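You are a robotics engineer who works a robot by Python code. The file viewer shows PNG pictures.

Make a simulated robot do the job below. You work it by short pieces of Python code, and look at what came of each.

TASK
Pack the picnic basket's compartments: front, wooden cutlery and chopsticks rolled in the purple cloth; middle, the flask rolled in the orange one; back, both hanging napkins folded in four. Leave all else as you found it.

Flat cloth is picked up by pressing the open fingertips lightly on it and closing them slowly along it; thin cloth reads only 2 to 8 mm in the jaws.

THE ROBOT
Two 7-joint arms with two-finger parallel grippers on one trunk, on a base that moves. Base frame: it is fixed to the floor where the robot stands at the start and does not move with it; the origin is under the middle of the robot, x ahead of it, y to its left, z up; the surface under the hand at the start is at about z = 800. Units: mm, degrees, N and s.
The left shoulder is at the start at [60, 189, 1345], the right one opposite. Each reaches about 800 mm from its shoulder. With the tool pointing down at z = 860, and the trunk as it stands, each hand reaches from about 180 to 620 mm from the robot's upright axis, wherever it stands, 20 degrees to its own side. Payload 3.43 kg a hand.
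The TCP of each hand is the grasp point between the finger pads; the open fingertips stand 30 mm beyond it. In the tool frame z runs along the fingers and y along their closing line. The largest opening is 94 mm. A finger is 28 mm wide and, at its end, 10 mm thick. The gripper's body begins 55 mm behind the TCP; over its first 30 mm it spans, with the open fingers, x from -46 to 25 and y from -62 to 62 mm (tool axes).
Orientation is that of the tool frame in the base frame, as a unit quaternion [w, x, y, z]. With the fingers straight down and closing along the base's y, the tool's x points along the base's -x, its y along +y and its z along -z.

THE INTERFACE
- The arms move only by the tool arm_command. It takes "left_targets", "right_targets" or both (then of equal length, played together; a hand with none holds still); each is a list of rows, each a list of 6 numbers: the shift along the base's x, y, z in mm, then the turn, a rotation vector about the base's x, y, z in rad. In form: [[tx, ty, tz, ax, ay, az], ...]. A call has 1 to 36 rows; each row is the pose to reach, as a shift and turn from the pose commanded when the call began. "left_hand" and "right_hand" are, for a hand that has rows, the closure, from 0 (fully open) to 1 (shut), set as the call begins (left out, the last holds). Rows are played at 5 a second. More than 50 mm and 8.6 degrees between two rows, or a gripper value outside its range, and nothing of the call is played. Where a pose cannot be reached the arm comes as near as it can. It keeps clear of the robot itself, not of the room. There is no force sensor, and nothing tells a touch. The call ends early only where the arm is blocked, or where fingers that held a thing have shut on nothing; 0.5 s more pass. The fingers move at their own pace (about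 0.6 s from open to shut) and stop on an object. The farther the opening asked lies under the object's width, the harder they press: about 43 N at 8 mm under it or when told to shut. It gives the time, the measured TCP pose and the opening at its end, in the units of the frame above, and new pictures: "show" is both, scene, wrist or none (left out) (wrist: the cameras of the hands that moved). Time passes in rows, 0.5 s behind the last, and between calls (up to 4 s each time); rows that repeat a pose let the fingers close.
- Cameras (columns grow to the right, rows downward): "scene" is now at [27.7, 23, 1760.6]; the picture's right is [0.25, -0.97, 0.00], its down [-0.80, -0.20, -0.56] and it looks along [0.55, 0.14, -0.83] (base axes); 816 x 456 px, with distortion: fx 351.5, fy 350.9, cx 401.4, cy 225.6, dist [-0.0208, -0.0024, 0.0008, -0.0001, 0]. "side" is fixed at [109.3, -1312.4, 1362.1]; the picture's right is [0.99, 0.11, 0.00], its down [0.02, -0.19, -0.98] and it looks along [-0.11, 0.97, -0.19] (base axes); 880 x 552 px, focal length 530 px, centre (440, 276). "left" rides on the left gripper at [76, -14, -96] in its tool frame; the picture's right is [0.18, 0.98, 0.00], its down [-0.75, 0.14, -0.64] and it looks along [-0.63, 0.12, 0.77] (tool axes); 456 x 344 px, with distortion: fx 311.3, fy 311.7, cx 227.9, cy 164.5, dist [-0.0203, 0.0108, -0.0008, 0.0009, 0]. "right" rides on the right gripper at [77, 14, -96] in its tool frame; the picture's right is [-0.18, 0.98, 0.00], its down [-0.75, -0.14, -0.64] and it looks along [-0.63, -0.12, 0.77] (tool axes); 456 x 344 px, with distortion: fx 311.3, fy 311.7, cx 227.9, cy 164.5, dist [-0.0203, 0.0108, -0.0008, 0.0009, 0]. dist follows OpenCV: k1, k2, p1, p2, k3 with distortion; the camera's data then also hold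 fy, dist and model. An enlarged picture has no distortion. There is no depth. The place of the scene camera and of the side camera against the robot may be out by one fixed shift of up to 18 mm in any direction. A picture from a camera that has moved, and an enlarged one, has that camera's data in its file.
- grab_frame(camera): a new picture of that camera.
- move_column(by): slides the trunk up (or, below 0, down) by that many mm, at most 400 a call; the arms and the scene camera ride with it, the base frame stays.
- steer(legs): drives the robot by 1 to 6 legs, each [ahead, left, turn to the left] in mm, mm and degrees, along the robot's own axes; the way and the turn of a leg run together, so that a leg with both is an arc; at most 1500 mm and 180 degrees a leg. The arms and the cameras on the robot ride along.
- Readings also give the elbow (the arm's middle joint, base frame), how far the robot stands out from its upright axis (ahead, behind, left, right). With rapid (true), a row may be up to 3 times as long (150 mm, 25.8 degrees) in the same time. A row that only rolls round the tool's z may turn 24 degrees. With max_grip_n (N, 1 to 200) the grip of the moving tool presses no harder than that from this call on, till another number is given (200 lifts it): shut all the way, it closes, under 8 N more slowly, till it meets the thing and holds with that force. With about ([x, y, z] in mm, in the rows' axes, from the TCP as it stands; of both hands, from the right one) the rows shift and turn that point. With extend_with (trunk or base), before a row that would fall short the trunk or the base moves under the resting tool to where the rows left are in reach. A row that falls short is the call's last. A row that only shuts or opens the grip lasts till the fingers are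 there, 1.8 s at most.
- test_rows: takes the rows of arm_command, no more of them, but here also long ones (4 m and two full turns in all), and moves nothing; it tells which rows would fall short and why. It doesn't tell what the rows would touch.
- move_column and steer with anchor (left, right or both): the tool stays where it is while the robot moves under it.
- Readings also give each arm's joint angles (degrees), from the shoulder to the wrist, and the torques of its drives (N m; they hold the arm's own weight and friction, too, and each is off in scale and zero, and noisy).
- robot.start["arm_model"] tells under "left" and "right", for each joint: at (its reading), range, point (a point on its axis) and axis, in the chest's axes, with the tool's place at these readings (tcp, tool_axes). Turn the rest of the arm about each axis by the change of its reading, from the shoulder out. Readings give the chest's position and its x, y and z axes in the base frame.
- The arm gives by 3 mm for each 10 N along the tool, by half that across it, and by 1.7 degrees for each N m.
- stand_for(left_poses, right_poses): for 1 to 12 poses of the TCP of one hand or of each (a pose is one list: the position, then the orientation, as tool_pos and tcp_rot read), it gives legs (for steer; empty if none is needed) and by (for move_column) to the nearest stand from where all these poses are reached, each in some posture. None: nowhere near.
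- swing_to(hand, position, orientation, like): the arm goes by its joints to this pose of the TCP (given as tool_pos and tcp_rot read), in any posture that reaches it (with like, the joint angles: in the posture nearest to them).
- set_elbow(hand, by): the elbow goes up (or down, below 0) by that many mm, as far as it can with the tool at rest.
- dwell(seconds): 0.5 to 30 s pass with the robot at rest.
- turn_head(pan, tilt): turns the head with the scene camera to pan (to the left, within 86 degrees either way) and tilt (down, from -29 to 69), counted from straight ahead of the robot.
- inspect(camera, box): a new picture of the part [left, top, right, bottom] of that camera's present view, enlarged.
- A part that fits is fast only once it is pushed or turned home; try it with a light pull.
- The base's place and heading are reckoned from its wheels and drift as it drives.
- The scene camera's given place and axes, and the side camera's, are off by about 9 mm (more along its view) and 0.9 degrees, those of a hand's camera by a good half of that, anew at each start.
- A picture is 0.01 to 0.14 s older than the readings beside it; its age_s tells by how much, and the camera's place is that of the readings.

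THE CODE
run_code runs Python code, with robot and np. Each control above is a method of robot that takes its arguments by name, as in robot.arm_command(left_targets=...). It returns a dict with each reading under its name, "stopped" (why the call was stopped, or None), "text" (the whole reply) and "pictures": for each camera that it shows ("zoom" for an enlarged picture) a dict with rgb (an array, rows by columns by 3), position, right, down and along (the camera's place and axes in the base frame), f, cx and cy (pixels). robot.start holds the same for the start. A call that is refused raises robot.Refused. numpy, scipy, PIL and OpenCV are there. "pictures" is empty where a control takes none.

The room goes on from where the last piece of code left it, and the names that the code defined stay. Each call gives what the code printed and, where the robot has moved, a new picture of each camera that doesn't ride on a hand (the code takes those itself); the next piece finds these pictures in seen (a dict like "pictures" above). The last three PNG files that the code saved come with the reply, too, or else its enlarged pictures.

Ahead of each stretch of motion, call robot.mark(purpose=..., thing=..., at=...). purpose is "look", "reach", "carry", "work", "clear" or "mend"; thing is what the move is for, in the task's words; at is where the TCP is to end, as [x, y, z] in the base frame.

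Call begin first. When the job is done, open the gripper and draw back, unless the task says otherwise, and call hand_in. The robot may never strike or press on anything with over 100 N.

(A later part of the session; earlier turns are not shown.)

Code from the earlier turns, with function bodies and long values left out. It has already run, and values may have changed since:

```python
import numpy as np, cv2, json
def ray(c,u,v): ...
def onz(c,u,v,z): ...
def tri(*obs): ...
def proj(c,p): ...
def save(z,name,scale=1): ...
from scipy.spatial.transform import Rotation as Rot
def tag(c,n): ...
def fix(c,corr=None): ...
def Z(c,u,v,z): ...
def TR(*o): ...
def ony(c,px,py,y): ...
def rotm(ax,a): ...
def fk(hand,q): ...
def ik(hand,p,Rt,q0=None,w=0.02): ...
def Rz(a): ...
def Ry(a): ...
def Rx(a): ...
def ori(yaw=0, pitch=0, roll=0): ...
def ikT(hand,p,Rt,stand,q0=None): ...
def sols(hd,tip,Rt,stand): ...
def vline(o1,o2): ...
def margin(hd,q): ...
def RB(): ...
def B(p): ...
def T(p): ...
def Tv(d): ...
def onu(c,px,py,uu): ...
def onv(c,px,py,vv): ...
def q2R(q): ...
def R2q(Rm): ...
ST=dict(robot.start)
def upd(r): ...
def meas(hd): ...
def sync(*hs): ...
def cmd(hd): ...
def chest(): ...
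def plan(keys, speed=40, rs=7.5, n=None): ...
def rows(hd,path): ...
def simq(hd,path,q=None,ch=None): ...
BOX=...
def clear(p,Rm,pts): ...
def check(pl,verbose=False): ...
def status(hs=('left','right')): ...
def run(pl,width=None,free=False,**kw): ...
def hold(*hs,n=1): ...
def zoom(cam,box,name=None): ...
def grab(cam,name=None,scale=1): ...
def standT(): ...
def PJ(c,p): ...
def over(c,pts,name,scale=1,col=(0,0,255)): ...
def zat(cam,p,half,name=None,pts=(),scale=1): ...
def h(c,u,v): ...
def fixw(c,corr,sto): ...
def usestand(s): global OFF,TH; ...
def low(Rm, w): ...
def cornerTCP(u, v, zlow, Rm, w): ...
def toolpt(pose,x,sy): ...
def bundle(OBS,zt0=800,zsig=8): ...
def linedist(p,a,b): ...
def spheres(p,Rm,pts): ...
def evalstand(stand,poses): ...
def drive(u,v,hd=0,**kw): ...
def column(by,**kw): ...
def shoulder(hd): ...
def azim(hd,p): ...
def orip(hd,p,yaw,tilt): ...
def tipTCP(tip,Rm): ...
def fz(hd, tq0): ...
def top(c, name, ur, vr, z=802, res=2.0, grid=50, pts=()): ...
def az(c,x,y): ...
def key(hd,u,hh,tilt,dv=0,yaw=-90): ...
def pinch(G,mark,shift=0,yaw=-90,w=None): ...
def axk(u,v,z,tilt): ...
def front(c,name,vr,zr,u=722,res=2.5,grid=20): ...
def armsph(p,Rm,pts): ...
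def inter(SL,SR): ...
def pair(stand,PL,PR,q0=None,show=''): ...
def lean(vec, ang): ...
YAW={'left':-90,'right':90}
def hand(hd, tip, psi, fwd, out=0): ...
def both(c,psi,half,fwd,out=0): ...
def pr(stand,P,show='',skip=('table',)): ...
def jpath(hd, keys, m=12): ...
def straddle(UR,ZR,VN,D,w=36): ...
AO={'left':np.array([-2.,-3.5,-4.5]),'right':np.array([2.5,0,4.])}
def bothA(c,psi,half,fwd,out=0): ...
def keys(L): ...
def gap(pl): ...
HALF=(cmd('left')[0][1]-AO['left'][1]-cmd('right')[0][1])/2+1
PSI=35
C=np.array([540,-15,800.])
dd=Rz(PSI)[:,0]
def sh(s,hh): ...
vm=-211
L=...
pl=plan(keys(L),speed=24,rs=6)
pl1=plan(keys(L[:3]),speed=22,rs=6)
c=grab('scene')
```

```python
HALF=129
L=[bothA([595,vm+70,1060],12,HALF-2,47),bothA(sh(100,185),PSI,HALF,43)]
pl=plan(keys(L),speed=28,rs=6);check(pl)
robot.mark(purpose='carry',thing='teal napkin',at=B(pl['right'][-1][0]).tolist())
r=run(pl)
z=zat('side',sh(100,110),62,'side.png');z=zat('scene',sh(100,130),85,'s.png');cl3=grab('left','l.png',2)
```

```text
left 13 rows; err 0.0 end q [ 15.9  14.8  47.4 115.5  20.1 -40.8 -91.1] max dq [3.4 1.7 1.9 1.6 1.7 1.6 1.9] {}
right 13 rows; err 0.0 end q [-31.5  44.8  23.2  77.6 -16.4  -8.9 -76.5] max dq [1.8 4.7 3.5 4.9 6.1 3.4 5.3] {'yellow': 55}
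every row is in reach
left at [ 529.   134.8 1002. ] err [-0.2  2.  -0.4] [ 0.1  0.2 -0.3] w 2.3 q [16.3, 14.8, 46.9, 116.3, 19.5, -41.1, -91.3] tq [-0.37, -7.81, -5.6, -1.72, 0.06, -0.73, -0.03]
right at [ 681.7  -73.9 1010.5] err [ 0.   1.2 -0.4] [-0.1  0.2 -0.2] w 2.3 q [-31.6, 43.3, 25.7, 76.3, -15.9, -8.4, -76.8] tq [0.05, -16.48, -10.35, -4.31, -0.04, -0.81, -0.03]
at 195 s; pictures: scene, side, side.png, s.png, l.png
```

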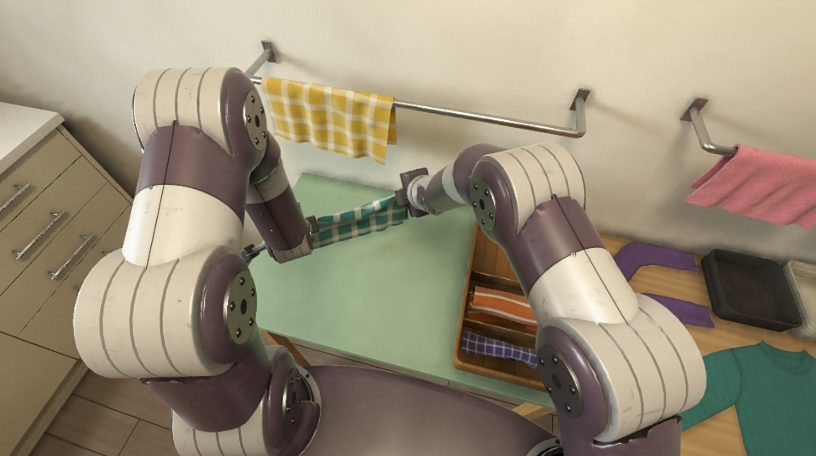

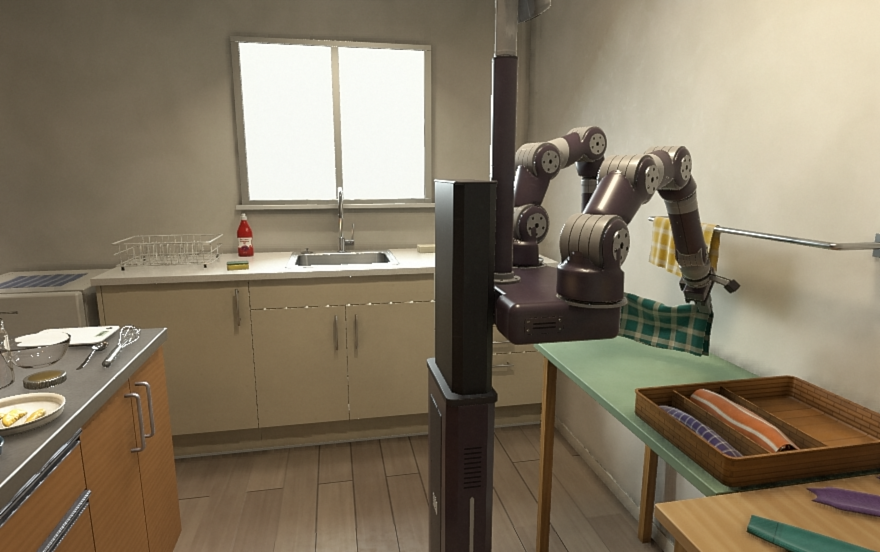

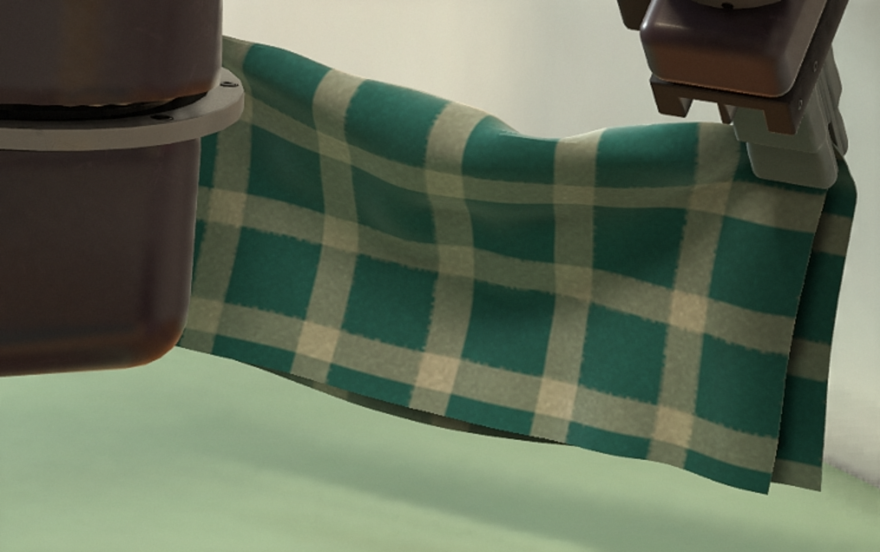

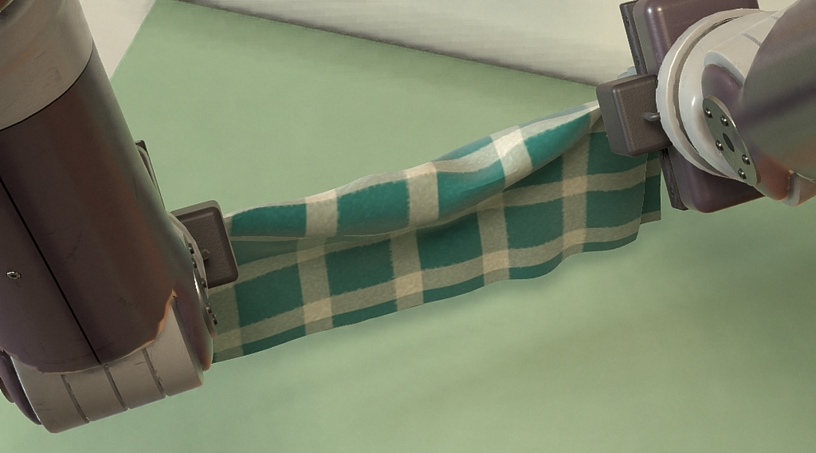

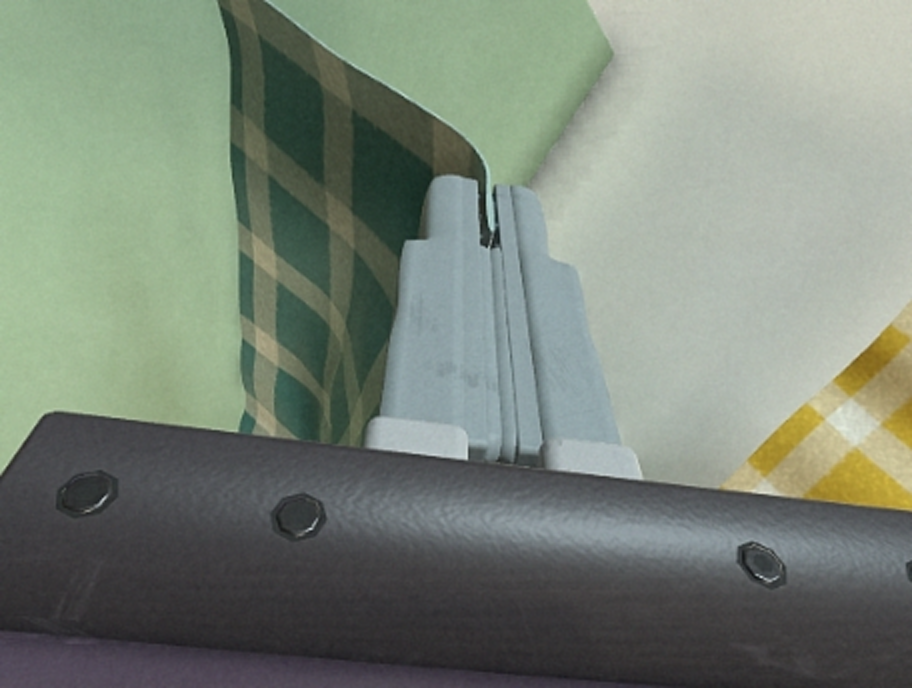

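```python
zs=zat('side',sh(100,110),62);zc=z
print('front right corner',TR((zs,768,494),(zc,636,241)));print('back right corner',TR((zs,821,490),(zc,661,219)))
for a,b in(((672,464),(577,252)),((548,439),(498,281)),((428,411),(410,306)),((310,379),(317,328))): print(TR((zs,*a),(zc,*b)))
for a,b in(((688,313),(577,183)),((573,283),(493,207))): print(TR((zs,*a),(zc,*b)))
print(meas('right')[0]+30*meas('right')[1][:,2]-AO['right'],meas('left')[0]+30*meas('left')[1][:,2]-AO['left'])
L=[bothA(sh(s,hh),PSI,hf,f) for s,hh,hf,f in((100,152,132,43),(85,128,133,42),(55,100,133,41),(10,62,133,39),(-35,28,133,36),(-66,12,133,34))]
pl=plan(keys(L),speed=16,rs=6);check(pl,True);gap(pl)
```

```text
front right corner (array([703.1, -59.3, 845.1]), [1.2, 1.2])
back right corner (array([718.4, -70. , 849.5]), [0.9, 0.9])
(array([683.4, -29. , 848.8]), [0.0, 0.0])
(array([653.5,   8.4, 848.6]), [0.2, 0.2])
(array([625.8,  50.5, 848.4]), [0.7, 0.7])
(array([598.3,  94.6, 850. ]), [0.7, 0.7])
(array([683.8, -29.8, 912.4]), [0.4, 0.4])
(array([657. ,   7.9, 914.8]), [1.0, 1.0])
[695.9 -62.2 984.5] [547.8 150.  984.5]
left 17 rows; err 0.0 end q [ -4.9  43.   70.  100.9  23.8 -63.3 -66.3] max dq [2.7 2.8 1.7 2.2 1.  2.2 2.4] {'table': 51}
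    [529.  134.3 993.3] [ 16.1  16.7  47.8 114.8  19.4 -42.4 -90.4] 0.0
    [528.2 135.2 977.6] [ 16.4  19.4  49.4 112.6  18.4 -44.4 -89.3] 0.0
    [525.8 134.5 963.1] [ 16.4  21.9  50.7 110.8  17.7 -46.1 -88.5] 0.0
    [517.6 129.4 949.7] [ 15.9  23.6  52.4 110.1  17.4 -48.  -87.3] 0.0
    [509.  123.8 938. ] [ 15.2  25.1  54.  109.6  17.3 -50.1 -86.1] 0.0
    [499.4 117.  927.4] [ 14.2  26.5  55.8 109.2  17.5 -52.2 -84.8] 0.0
    [489.6 110.  917. ] [ 13.   27.9  57.5 108.8  17.7 -54.3 -83.5] 0.0
    [479.9 103.2 906.7] [ 11.9  29.4  59.1 108.2  18.  -56.1 -82.1] 0.0
    [470.1  96.3 896.4] [ 10.6  31.   60.7 107.4  18.4 -57.7 -80.7] 0.0
    [460.1  89.3 886.4] [  9.1  32.7  62.2 106.6  18.9 -59.3 -79.2] 0.0
    [450.1  82.3 876.5] [  7.5  34.5  63.7 105.6  19.5 -60.6 -77.6] 0.0
    [440.   75.3 866.6] [  5.9  36.3  65.  104.6  20.  -61.4 -75.9] 0.0
    [429.8  68.1 856.9] [  4.   38.1  66.2 103.5  20.7 -62.2 -74.1] 0.0
    [419.1  60.6 848.2] [  1.7  39.8  67.5 102.5  21.5 -62.8 -72. ] 0.0
    [408.   52.8 840.5] [ -1.   41.3  68.6 101.7  22.4 -63.2 -69.7] 0.0
    [398.7  46.3 834.9] [ -3.5  42.5  69.6 101.1  23.3 -63.3 -67.5] 0.0
    [393.9  43.  832.4] [ -4.9  43.   70.  100.9  23.8 -63.3 -66.3] 0.0
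right 17 rows; err 0.0 end q [-29.1  49.7  44.4  84.9  -6.3 -33.1 -89.8] max dq [0.2 2.  1.6 1.5 1.5 2.1 1.7] {'yellow': 55, 'basket': 17, 'table': 59}
    [ 682.7  -75.3 1001.8] [-31.4  44.8  25.8  75.5 -16.3  -9.4 -76.7] 0.0
    [683.3 -76.5 986.1] [-31.2  46.8  26.6  74.  -15.  -10.7 -78.2] 0.0
    [682.2 -79.  971.6] [-31.   48.4  27.3  73.  -14.2 -11.7 -79.2] 0.0
    [674.6 -84.8 958.2] [-30.9  48.6  28.8  73.5 -12.7 -13.4 -80.9] 0.0
    [666.3 -90.9 946.5] [-30.8  48.6  30.3  74.4 -11.4 -15.2 -82.4] 0.0
    [656.6 -97.6 935.9] [-30.7  48.4  31.9  75.6 -10.2 -17.3 -83.7] 0.0
    [ 646.7 -104.4  925.5] [-30.5  48.2  33.4  76.7  -9.3 -19.4 -84.8] 0.0
    [ 637.  -111.2  915.2] [-30.4  48.2  34.7  77.8  -8.6 -21.2 -85.6] 0.0
    [ 627.2 -118.1  904.9] [-30.3  48.3  36.1  78.7  -8.1 -23.1 -86.3] 0.0
    [ 617.2 -125.   894.9] [-30.2  48.4  37.3  79.7  -7.7 -24.9 -87. ] 0.0
    [ 607.2 -132.1  885. ] [-30.   48.6  38.6  80.5  -7.3 -26.4 -87.5] 0.0
    [ 597.1 -139.1  875.1] [-29.9  49.   39.7  81.2  -7.1 -27.7 -88. ] 0.0
    [ 586.8 -146.3  865.4] [-29.7  49.4  40.7  81.9  -6.8 -29.  -88.4] 0.0
    [ 576.2 -153.8  856.7] [-29.5  49.7  41.9  82.7  -6.6 -30.3 -88.9] 0.0
    [ 565.  -161.6  849. ] [-29.4  49.7  43.   83.6  -6.5 -31.6 -89.3] 0.0
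    [ 555.7 -168.1  843.4] [-29.2  49.7  44.   84.5  -6.3 -32.6 -89.6] 0.0
    [ 551.  -171.4  840.9] [-29.1  49.7  44.4  84.9  -6.3 -33.1 -89.8] 0.0
every row is in reach
gap [166 169 171 172 172 172 172 172 170 165 160 155 148 140 131 122 117]
at 195 s; pictures: scene, side, 465_zoom.png
```

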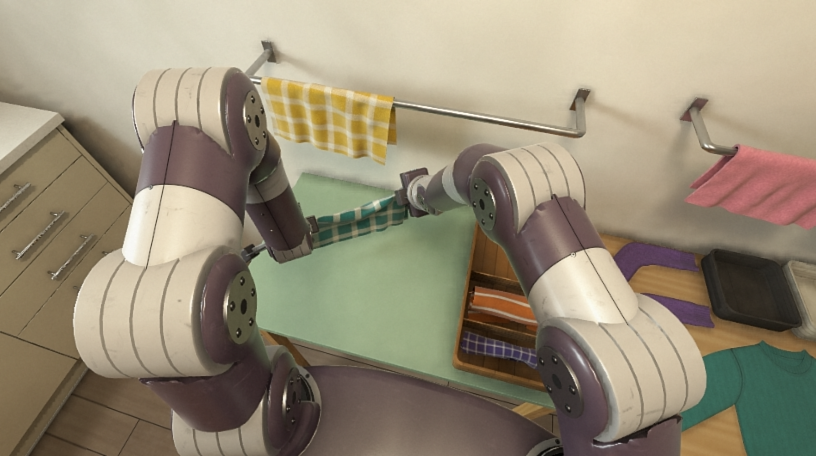

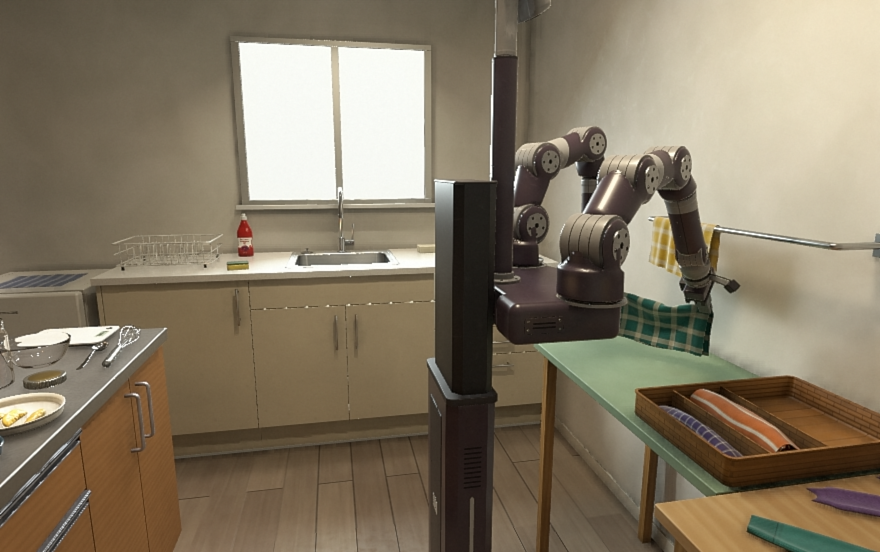

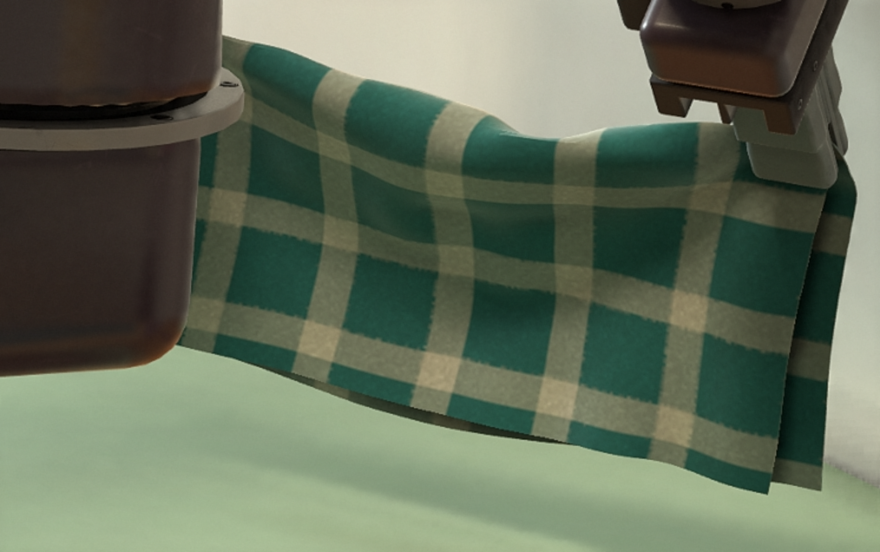

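```python
L=[bothA(sh(s,hh),PSI,hf,f) for s,hh,hf,f in((100,146,133,43),(88,122,134,42),(55,92,134,41),(10,56,134,39),(-35,26,134,37),(-62,13,134,35))]
pl=plan(keys(L),speed=18,rs=6);check(pl)
robot.mark(purpose='work',thing='teal napkin, first fold',at=B(pl['right'][-1][0]).tolist())
r=run(pl)
z=zat('side',sh(0,20),72,'side.png');c=grab('scene');top(c,'t.png',(340,760),(-260,240),z=804,res=1.8);cl3=grab('left','l.png',2)
```

```text
left 15 rows; err 0.0 end q [ -4.4  43.4  70.  100.6  23.9 -64.4 -66.7] max dq [3.1 3.2 2.  2.5 1.2 2.5 2.7] {'table': 50}
right 15 rows; err 0.0 end q [-28.9  50.   44.4  84.6  -6.5 -34.  -89.8] max dq [0.3 2.3 1.9 1.7 1.5 2.5 1.7] {'yellow': 55, 'basket': 17, 'table': 58}
every row is in reach
left at [396.7  48.1 833.6] err [0.4 2.3 0.5] [-0.2 -0.   0. ] w 2.3 q [-3.2, 46.5, 65.6, 104.0, 22.7, -66.7, -66.3] tq [-0.37, -8.08, -1.59, 1.03, 0.18, -0.34, -0.1]
right at [ 553.9 -169.4  841.5] err [-0.6  0.8 -0.1] [ 0.   0.1 -0. ] w 2.3 q [-29.1, 51.4, 41.3, 87.2, -6.2, -34.9, -89.9] tq [-0.36, -14.12, -6.93, -1.27, 0.12, -0.69, -0.04]
at 199 s; pictures: scene, side, side.png, t.png, l.png
```

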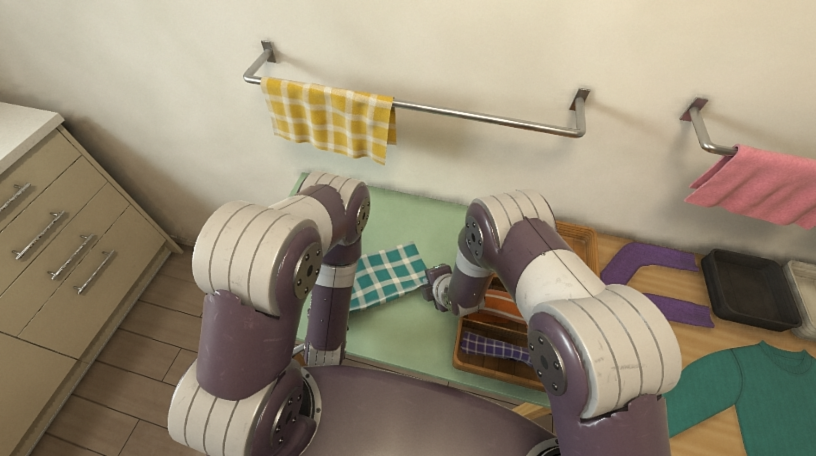

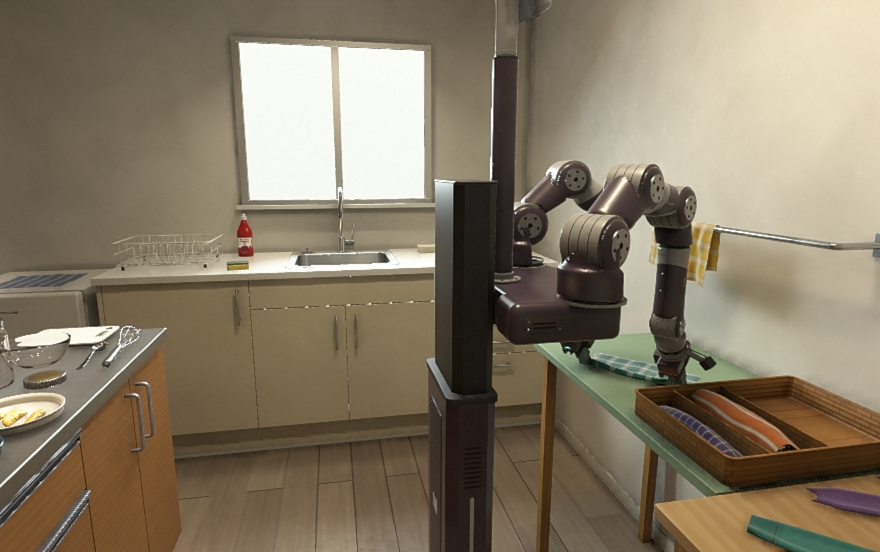

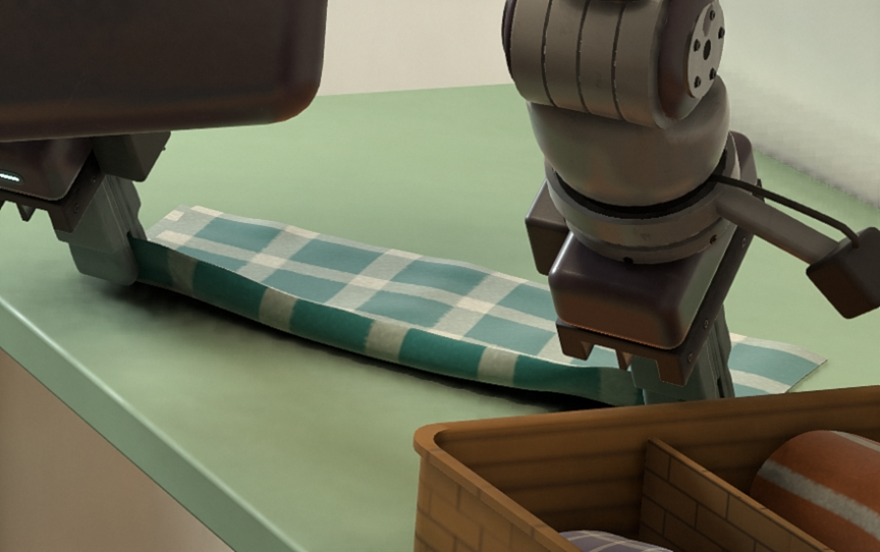

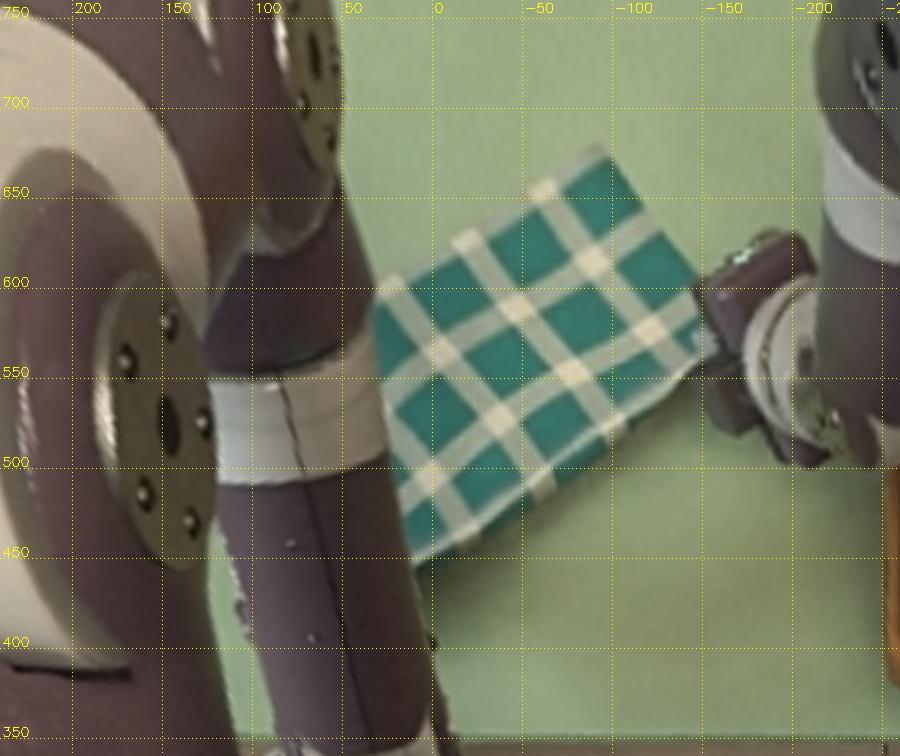

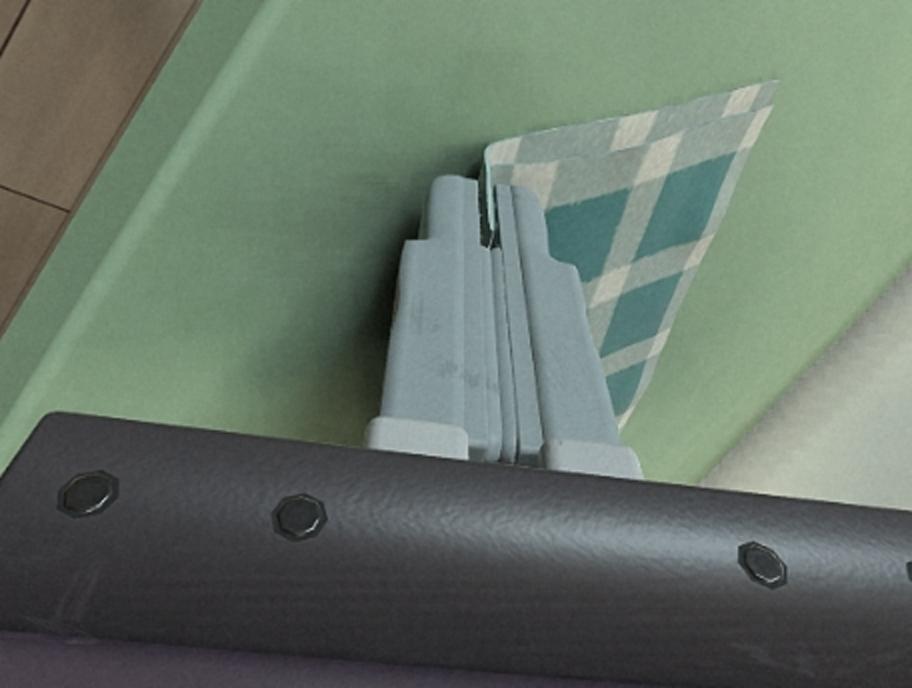

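```python
K=keys([bothA(sh(s,hh),PSI,134,35) for s,hh in((-62,14),(-65,17),(-76,22),(-90,30),(-98,46))])
check(K)
robot.mark(purpose='clear',thing='teal napkin',at=B(K['right'][-1][0]).tolist())
r=run(K,width={'left':17,'right':17})
z=zat('side',sh(0,20),72,'side.png');cl3=grab('left','l.png',2);cr3=grab('right','r.png',2)
```

```text
left 5 rows; err 0.0 end q [-18.3  40.6  67.7 112.3  30.2 -66.4 -55.2] max dq [5.7 3.3 1.  4.1 2.7 0.5 4.3] {'table': 51}
right 5 rows; err 0.0 end q [-28.2  42.4  44.8  97.3  -6.3 -39.4 -90.9] max dq [0.3 3.7 1.4 3.7 0.1 2.  0.4] {'basket': 16, 'table': 59}
left hand would fall short: row 2, 3, 4, 5 (row 2: the arm would meet the robot's body; short by 3.0 mm and 0.0 degrees; the last pose is in reach with the trunk moved by 100.0 mm; with extend_with the robot looks for a place from which the rows are in reach)
left at [396.2  47.6 834.9] err [ 29.4  22.4 -31.2] [-0.2  0.1  0.1] w 17.5 q [-3.3, 46.5, 65.2, 104.6, 22.7, -66.8, -66.2] tq [-0.17, -7.32, -2.42, 1.58, 0.21, -0.6, -0.09]
right at [ 551.8 -171.5  845.5] err [ 26.9  19.3 -29.1] [-0.   0.3  0. ] w 17.5 q [-29.0, 50.3, 41.6, 88.2, -6.3, -35.1, -89.9] tq [-0.15, -13.23, -7.15, -1.8, -0.03, -0.62, 0.01]
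at 200 s; pictures: scene, side, side.png, l.png, r.png
```

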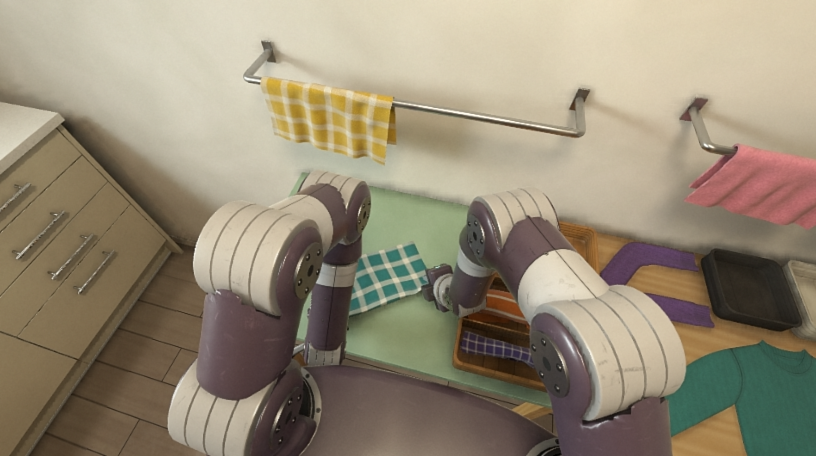

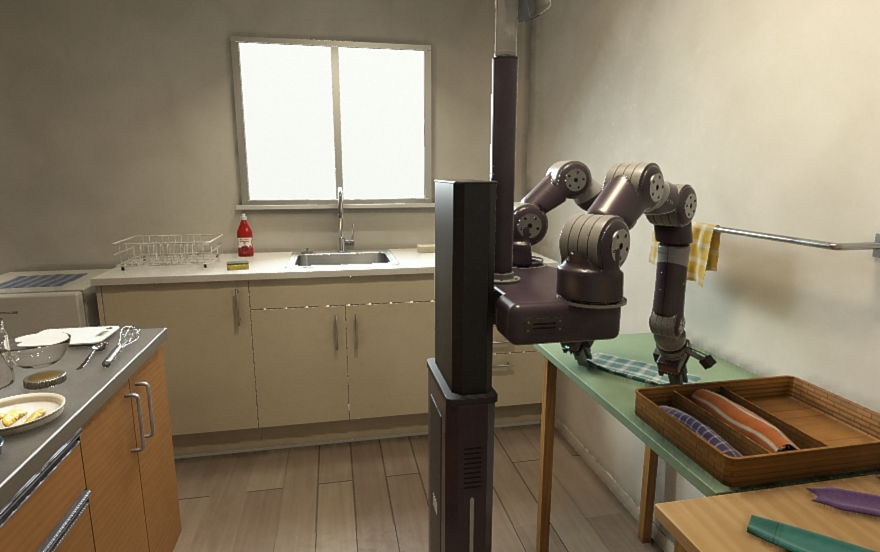

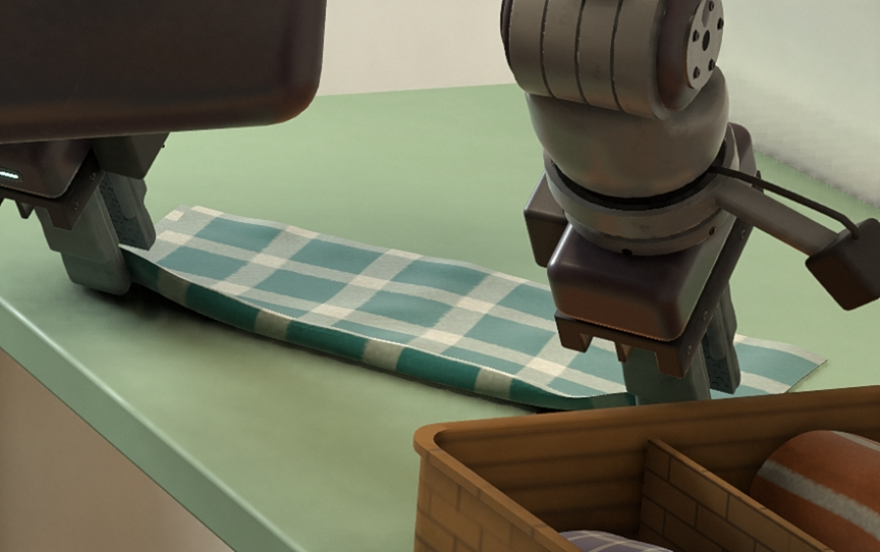

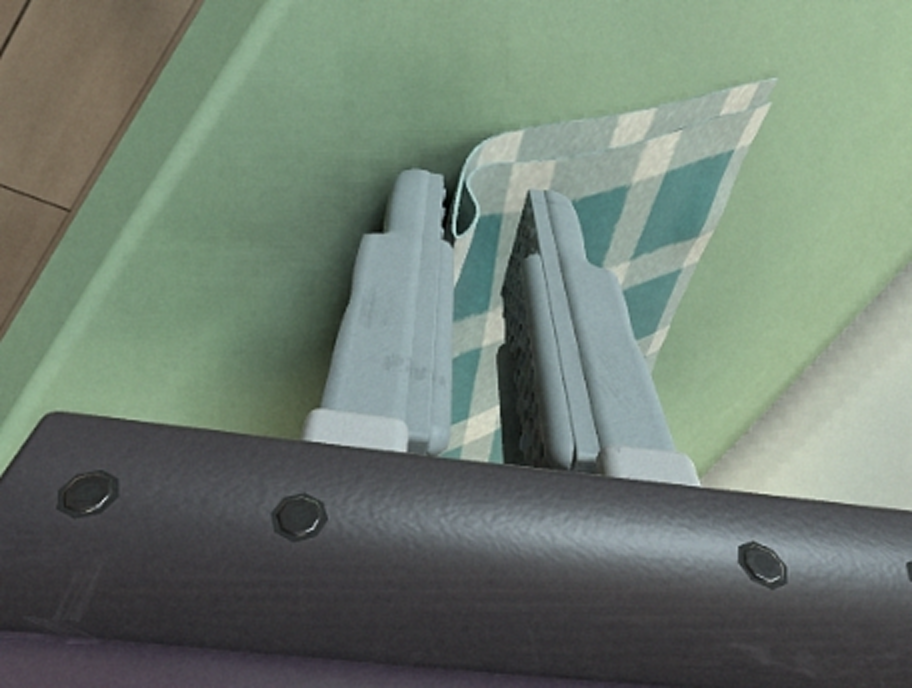

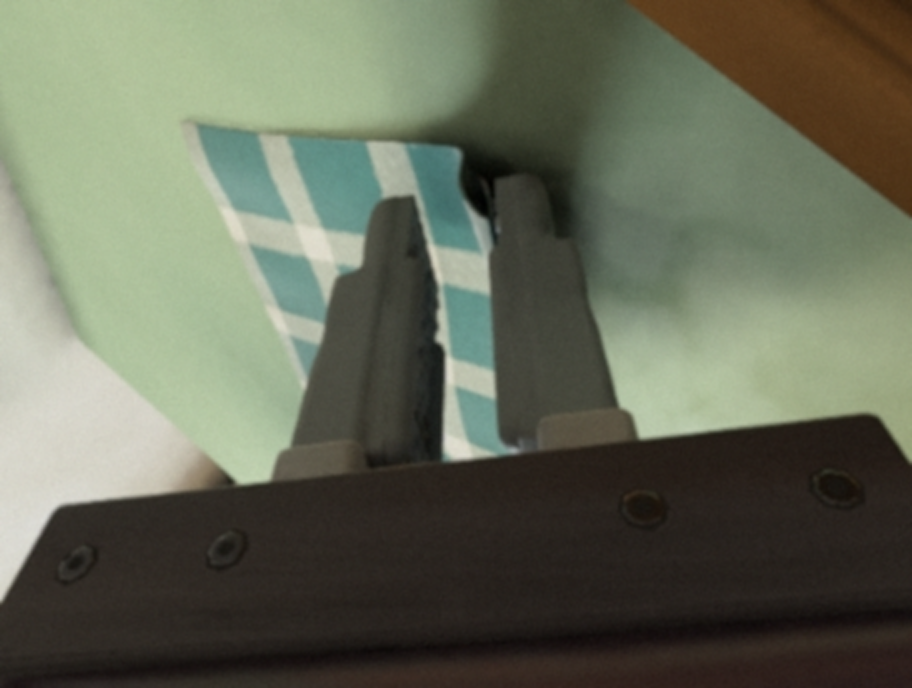

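```python
sync()
ee=Rz(PSI)[:,1]
L=[bothA(sh(s,hh),PSI,134,f) for s,hh,f in((-72,17,29),(-86,23,22),(-92,42,16))]
PB=bothA(sh(-7,65),PSI-90,57,0,8)
def chain(pre,hd,target,qg,m=8):
    # joint-space way from the last pose of pre to target
    cp,cR=chest();q0=simq(hd,pre)[-1][0] if pre else np.array(ST[hd+'_joint angles'],float);st=pre[-1] if pre else cmd(hd)
    q1=ik(hd,cR.T@(B(target[0])-cp),cR.T@RB()@target[1],qg)[0]
    def F(q):
        a,b,_=fk(hd,q);return T(cR@a+cp),RB().T@cR@b
    e0=st[0]-F(q0)[0];e1=target[0]-F(q1)[0];out=[]
    for s in np.linspace(0,1,m+1)[1:]:
        p,Rm=F(q0+(q1-q0)*s);out.append((p+e0*(1-s)+e1*s,Rm))
    out[-1]=target;return list(pre)+out
K=keys(L)
K={'left':chain(K['left'],'left',PB['left'],[5,55,20,85,15,30,-155]),'right':chain(K['right'],'right',PB['right'],[-45,52,20,85,-10,15,10])}
pl=plan(K,speed=25,rs=7.5);check(pl,True);gap(pl)
```

```text
left 16 rows; err 0.0 end q [   5.8   51.    25.4   80.     7.7   30.8 -157.4] max dq [ 4.2  5.7  5.1  6.2  4.5 10.7 11.2] {'yellow': 58, 'table': 59}
    [392.1  43.2 837.5] [ -1.7  44.5  63.4 107.1  20.3 -61.9 -67. ] 0.0
    [382.3  36.1 844.7] [  1.3  40.9  60.2 111.9  15.8 -53.4 -67.8] 0.0
    [379.1  33.6 866.3] [  5.5  35.2  55.1 118.1  11.5 -42.8 -70.2] 0.0
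    [396.7  31.3 859.4] [  5.6  37.   51.7 115.6  11.  -36.9 -77.5] 0.0
    [416.4  29.  853.4] [  5.6  39.   48.1 112.7  10.7 -30.7 -84.9] 0.0
    [434.8  26.7 849.8] [  5.5  40.8  44.7 110.2  10.4 -24.6 -92.2] 0.0
    [453.   24.4 847.8] [  5.6  42.6  41.3 107.6   9.9 -18.6 -99.4] 0.0
    [470.8  22.3 847.7] [   5.6   44.3   37.9  105.2    9.4  -12.7 -106.4] 0.0
    [488.3  20.3 848.8] [   5.6   46.3   34.2  102.9    8.7   -6.9 -113.2] 0.0
    [505.2  18.5 851.8] [   5.7   45.8   34.7   97.8    4.5   -0.2 -116.5] 0.0
    [521.6  16.9 856.2] [   5.7   45.9   34.6   93.1    8.4    6.3 -127.7] 0.0
    [537.3  15.5 862.2] [   5.7   47.    32.6   89.8    8.2   12.3 -134.8] 0.0
    [552.3  14.3 869.5] [   5.8   48.2   30.4   86.7    8.2   18.1 -142.1] 0.0
    [566.5  13.4 878.1] [   5.8   49.5   28.1   83.6    8.    23.9 -149.1] 0.0
    [577.2  12.8 886. ] [   5.8   50.5   26.3   81.2    7.8   28.5 -154.7] 0.0
    [582.4  12.6 890.2] [   5.8   51.    25.4   80.     7.7   30.8 -157.4] 0.0
right 16 rows; err 0.0 end q [-48.7  47.   31.2  76.1  -6.1  18.   19.1] max dq [ 1.7  2.9  6.4  5.3  5.9 11.5 10.6] {'basket': 22}
    [ 549.7 -173.4  846.5] [-29.1  49.9  39.8  88.3  -6.6 -28.7 -89.5] 0.0
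    [ 540.6 -179.9  853.2] [-29.3  48.1  37.1  89.8  -7.4 -18.1 -88.4] 0.0
    [ 537.1 -182.2  875. ] [-29.7  46.7  30.7  93.1 -13.3  -6.6 -81.7] 0.0
    [ 535.4 -172.   876.4] [-31.3  47.9  28.4  93.4 -11.7  -5.  -74.1] 0.0
    [ 533.4 -160.4  877.7] [-33.   49.1  26.   93.4  -9.5  -3.3 -67. ] 0.0
    [ 530.8 -149.7  879.3] [-34.6  49.9  24.5  93.1  -5.9  -1.5 -61.5] 0.0
    [ 527.7 -139.   881. ] [-36.2  47.1  30.2  87.8  -7.5   1.7 -50.8] 0.0
    [ 524.3 -128.3  882.8] [-37.8  46.3  31.8  85.3  -8.    4.1 -41.4] 0.0
    [ 520.4 -117.7  884.7] [-39.3  46.1  32.3  83.6  -7.8   6.2 -32.7] 0.0
    [ 516.  -107.2  886.7] [-40.8  46.   32.6  82.   -7.8   8.2 -23.9] 0.0
    [511.3 -96.7 888.8] [-42.4  46.1  32.5  80.7  -7.6  10.2 -15.5] 0.0
    [506.1 -86.4 891. ] [-43.9  46.2  32.4  79.5  -7.2  12.1  -7.2] 0.0
    [500.5 -76.2 893.3] [-45.4  46.4  32.1  78.4  -7.   14.    1.2] 0.0
    [494.5 -66.1 895.7] [-46.9  46.7  31.7  77.3  -6.6  15.8   9.4] 0.0
    [489.3 -58.1 897.7] [-48.1  46.9  31.4  76.5  -6.3  17.3  15.9] 0.0
    [486.7 -54.1 898.7] [-48.7  47.   31.2  76.1  -6.1  18.   19.1] 0.0
left hand would fall short: row 1, 2, 3, 4, 11, 13, 14, 15, 16 (row 1: the arm would meet the robot's body; short by 6.0 mm and 4.0 degrees; another posture of the arm reaches the last pose; with extend_with the robot looks for a place from which the rows are in reach)
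gap [129 140 154 146 132 114  96  79  65  52  41  35  32  35  41  45]
at 200 s; pictures: scene, side
```

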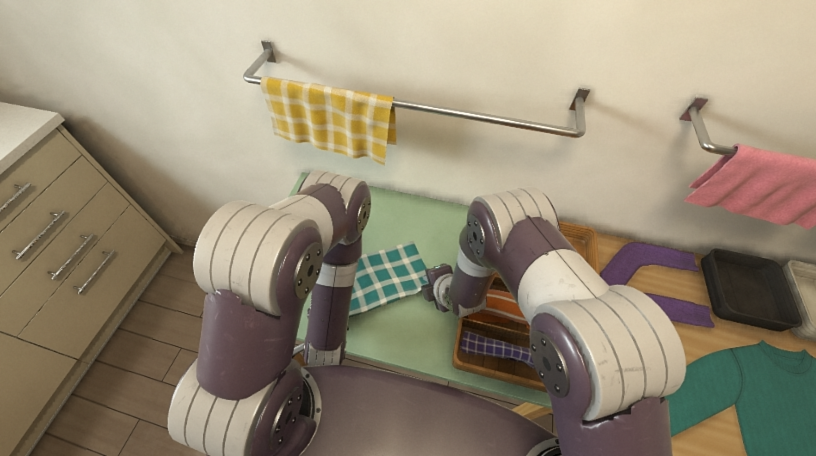

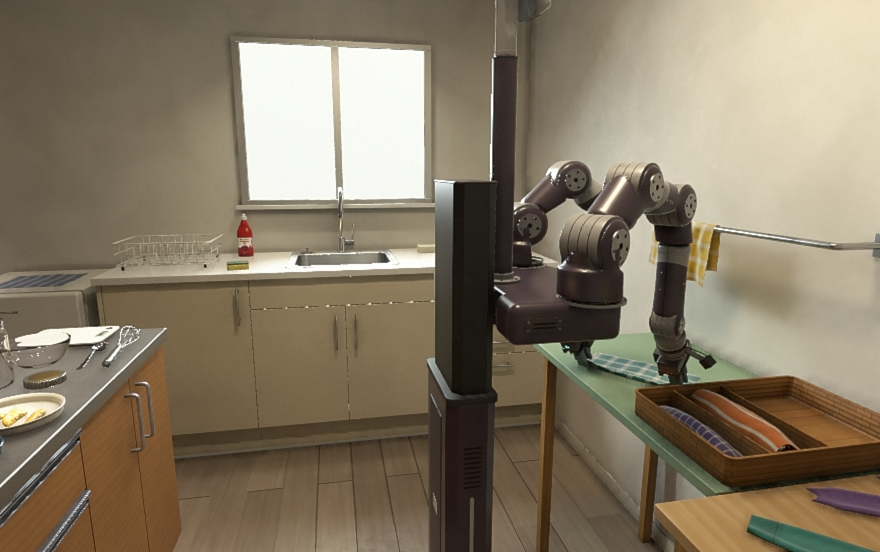

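```python
def tr(pl): return robot.test_rows(**{hd+'_targets':rows(hd,path) for hd,path in pl.items()})['text']
for nm,seq in dict(a=((-62,16,28),(-66,18,21),(-78,22,14),(-88,34,8)),b=((-58,18,29),(-62,20,22),(-74,24,15),(-84,36,9)),c=((-55,20,35),(-50,35,35)),d=((-63,14,27),(-72,18,19),(-82,24,11),(-88,36,4))).items():
    K=keys([bothA(sh(s,hh),PSI,134,f) for s,hh,f in seq]);print(nm,tr(K))
print({k:v for k,v in ST.items() if 'elbow' in k or 'chest pos' in k or 'stands' in k})
s=simq('left',[cmd('left')]);print(s[0][2].round(0))
```

```text
a right hand would fall short: row 4 (row 4: the arm can't take that pose from this posture; short by 5.0 mm and 2.0 degrees; another posture of the arm reaches the last pose; with extend_with the robot looks for a place from which the rows are in reach)
b right hand would fall short: row 4 (row 4: the arm can't take that pose from this posture; short by 5.0 mm and 2.0 degrees; another posture of the arm reaches the last pose; with extend_with the robot looks for a place from which the rows are in reach)
c left hand would fall short: row 2 (row 2: the arm would meet the robot's body; short by 13.0 mm and 0.0 degrees; the last pose is in reach with the trunk moved by 50.0 mm; with extend_with the robot looks for a place from which the rows are in reach)
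d every row is in reach
{'left_elbow': [415.9, 108.1, 1242.1], 'right_elbow': [482.1, -110.0, 1285.0], 'stands out': [460.0, 250.0, 290.0, 280.0], 'chest position': [177.5, -152.3, 1223.3]}
[[ 182.  -13. 1124.]
 [ 182.  -13. 1224.]
 [ 297.  -19. 1333.]
 [ 431.  -27. 1242.]
 [ 408.  -26. 1152.]
 [ 300.  -20. 1003.]
 [ 333.    3.  946.]]
at 200 s; pictures: scene, side
```

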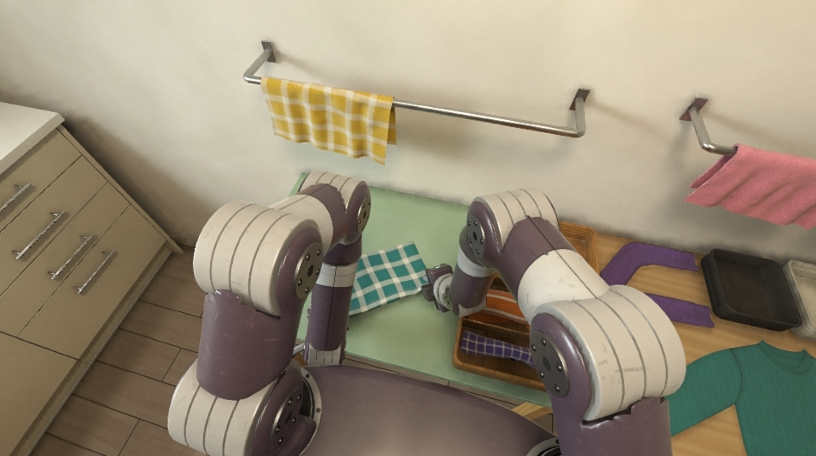

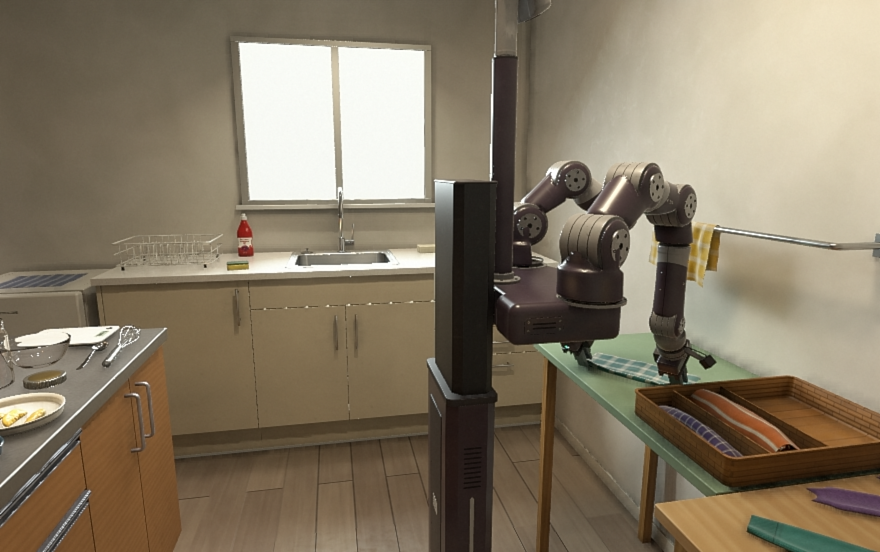

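```python
Lf=keys([bothA(sh(s,hh),PSI,134,f) for s,hh,f in((-63,14,27),(-72,18,19),(-82,24,11),(-86,42,5))])['left']
Rt=keys([bothA(sh(s,hh),PSI,134,f) for s,hh,f in((-68,17,30),(-77,20,25),(-87,26,20),(-90,44,16))])['right']
for half,out in((57,8),(58,12),(60,15)):
    PB=bothA(sh(-7,65),PSI-90,half,0,out)
    cl_=chain(Lf,'left',PB['left'],[5,55,20,85,15,30,-155],m=12);cr_=chain(Rt,'right',PB['right'],[-45,52,20,85,-10,15,10],m=12)
    cl_=cl_[:4]+[(np.array([p[0],p[1],max(p[2],868)]),Rm) for p,Rm in cl_[4:]]
    pl={'left':cl_,'right':cr_};check(pl);gap(pl)
    print(max(np.degrees(Rot.from_matrix(a[1]@b[1].T).magnitude()) for hd in pl for a,b in zip(pl[hd],[cmd(hd)]+pl[hd])))
```

```text
left 16 rows; err 0.0 end q [   5.8   52.7   21.9   82.4    7.8   30.2 -157.6] max dq [ 6.1  3.4  4.5  4.4  5.7 11.5  7.6] {'yellow': 58}
right 16 rows; err 0.0 end q [-48.7  47.1  31.   76.3  -6.1  17.9  19.1] max dq [ 1.6  2.7  5.4  5.   5.5  7.8 10.3] {'basket': 24}
every row is in reach
gap [146 160 171 175 157 139 122 105  89  75  61  51  43  38  39  45]
8.000000000000004
left 16 rows; err 0.0 end q [   6.9   55.1   20.9   78.3    9.5   36.7 -159.8] max dq [ 6.1  3.4  4.5  4.1  5.7 11.5  8.6] {'yellow': 58}
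right 16 rows; err 0.7 end q [ -49.3   67.9  -13.2  108.   152.8   -6.4 -139.2] max dq [ 1.6  7.  14.   6.9 51.9  7.8 42.8] {'basket': 24}
every row is in reach
gap [146 160 171 175 156 138 121 105  90  77  66  58  53  52  55  59]
8.000000000000004
left 16 rows; err 0.0 end q [   7.7   58.4   17.7   76.3   10.4   41.4 -161.2] max dq [ 6.1  3.4  5.1  4.4  5.7 11.5  7.8] {'yellow': 47}
right 16 rows; err 0.1 end q [-49.7  66.6 -11.5 110.5  88.6  -3.7 -74.5] max dq [ 1.7  3.6  7.4  3.6 17.2  7.8  8.2] {'basket': 24}
every row is in reach
gap [146 160 171 175 156 138 121 105  91  79  70  64  63  64  70  60]
8.101028017441587
at 200 s; pictures: scene, side
```

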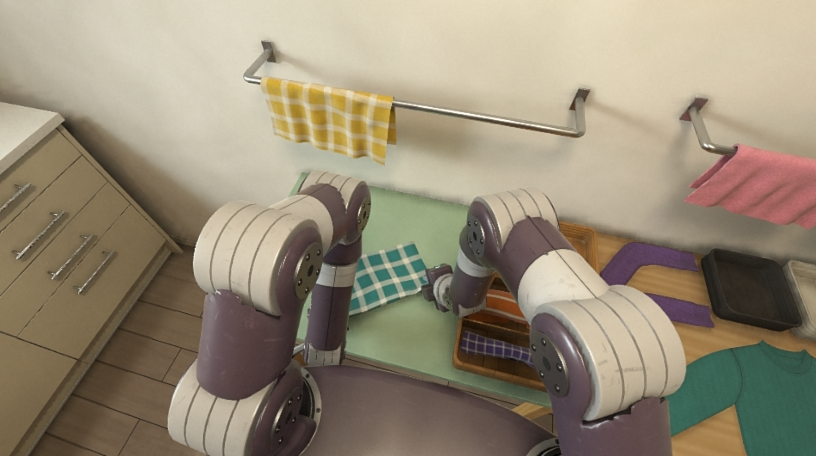

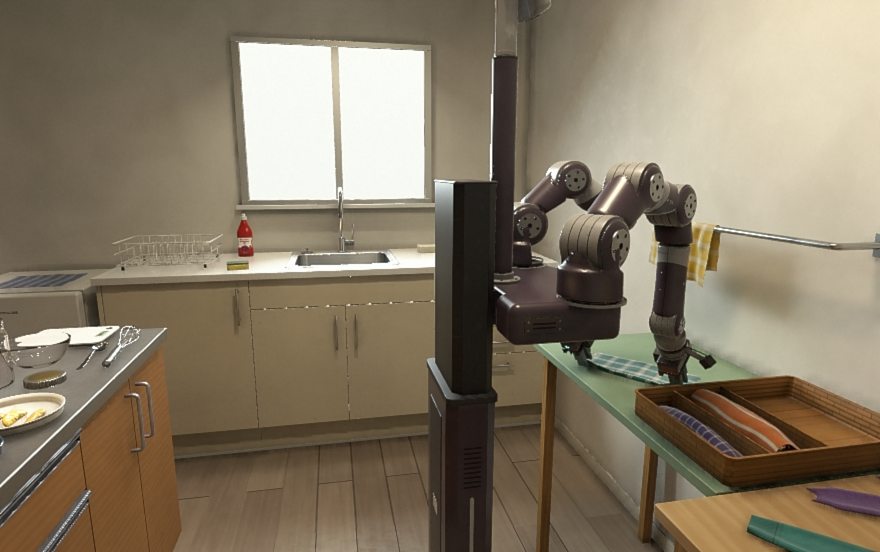

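```python
PB=bothA(sh(-7,65),PSI-90,57,0,8)
cl_=chain(Lf,'left',PB['left'],[5,55,20,85,15,30,-155],m=12);cr_=chain(Rt,'right',PB['right'],[-45,52,20,85,-10,15,10],m=12)
cl_=cl_[:4]+[(np.array([p[0],p[1],max(p[2],868)]),Rm) for p,Rm in cl_[4:]]
pl={'left':cl_,'right':cr_}
robot.mark(purpose='reach',thing='teal napkin, midline',at=B(pl['right'][-1][0]).tolist())
r=run(pl)
cl3=grab('left','l.png',2);cr3=grab('right','r.png',2);z=zat('side',sh(0,20),72,'side.png')
```

```text
left at [581.8  12.6 890. ] err [-0.6  0.  -0.2] [-0.3  0.  -0.4] w 17.5 q [5.8, 50.8, 25.0, 80.9, 8.3, 30.4, -158.5] tq [-0.01, -12.66, -6.46, -2.27, 0.12, 0.05, -0.06]
right at [486.5 -53.2 899.1] err [-0.1  0.9  0.4] [-0.3 -0.3 -0.2] w 17.5 q [-49.1, 46.5, 31.6, 76.4, -8.1, 17.8, 21.6] tq [0.38, -15.53, -9.07, -3.09, 0.04, -0.19, -0.01]
at 204 s; pictures: scene, side, l.png, r.png, side.png
```

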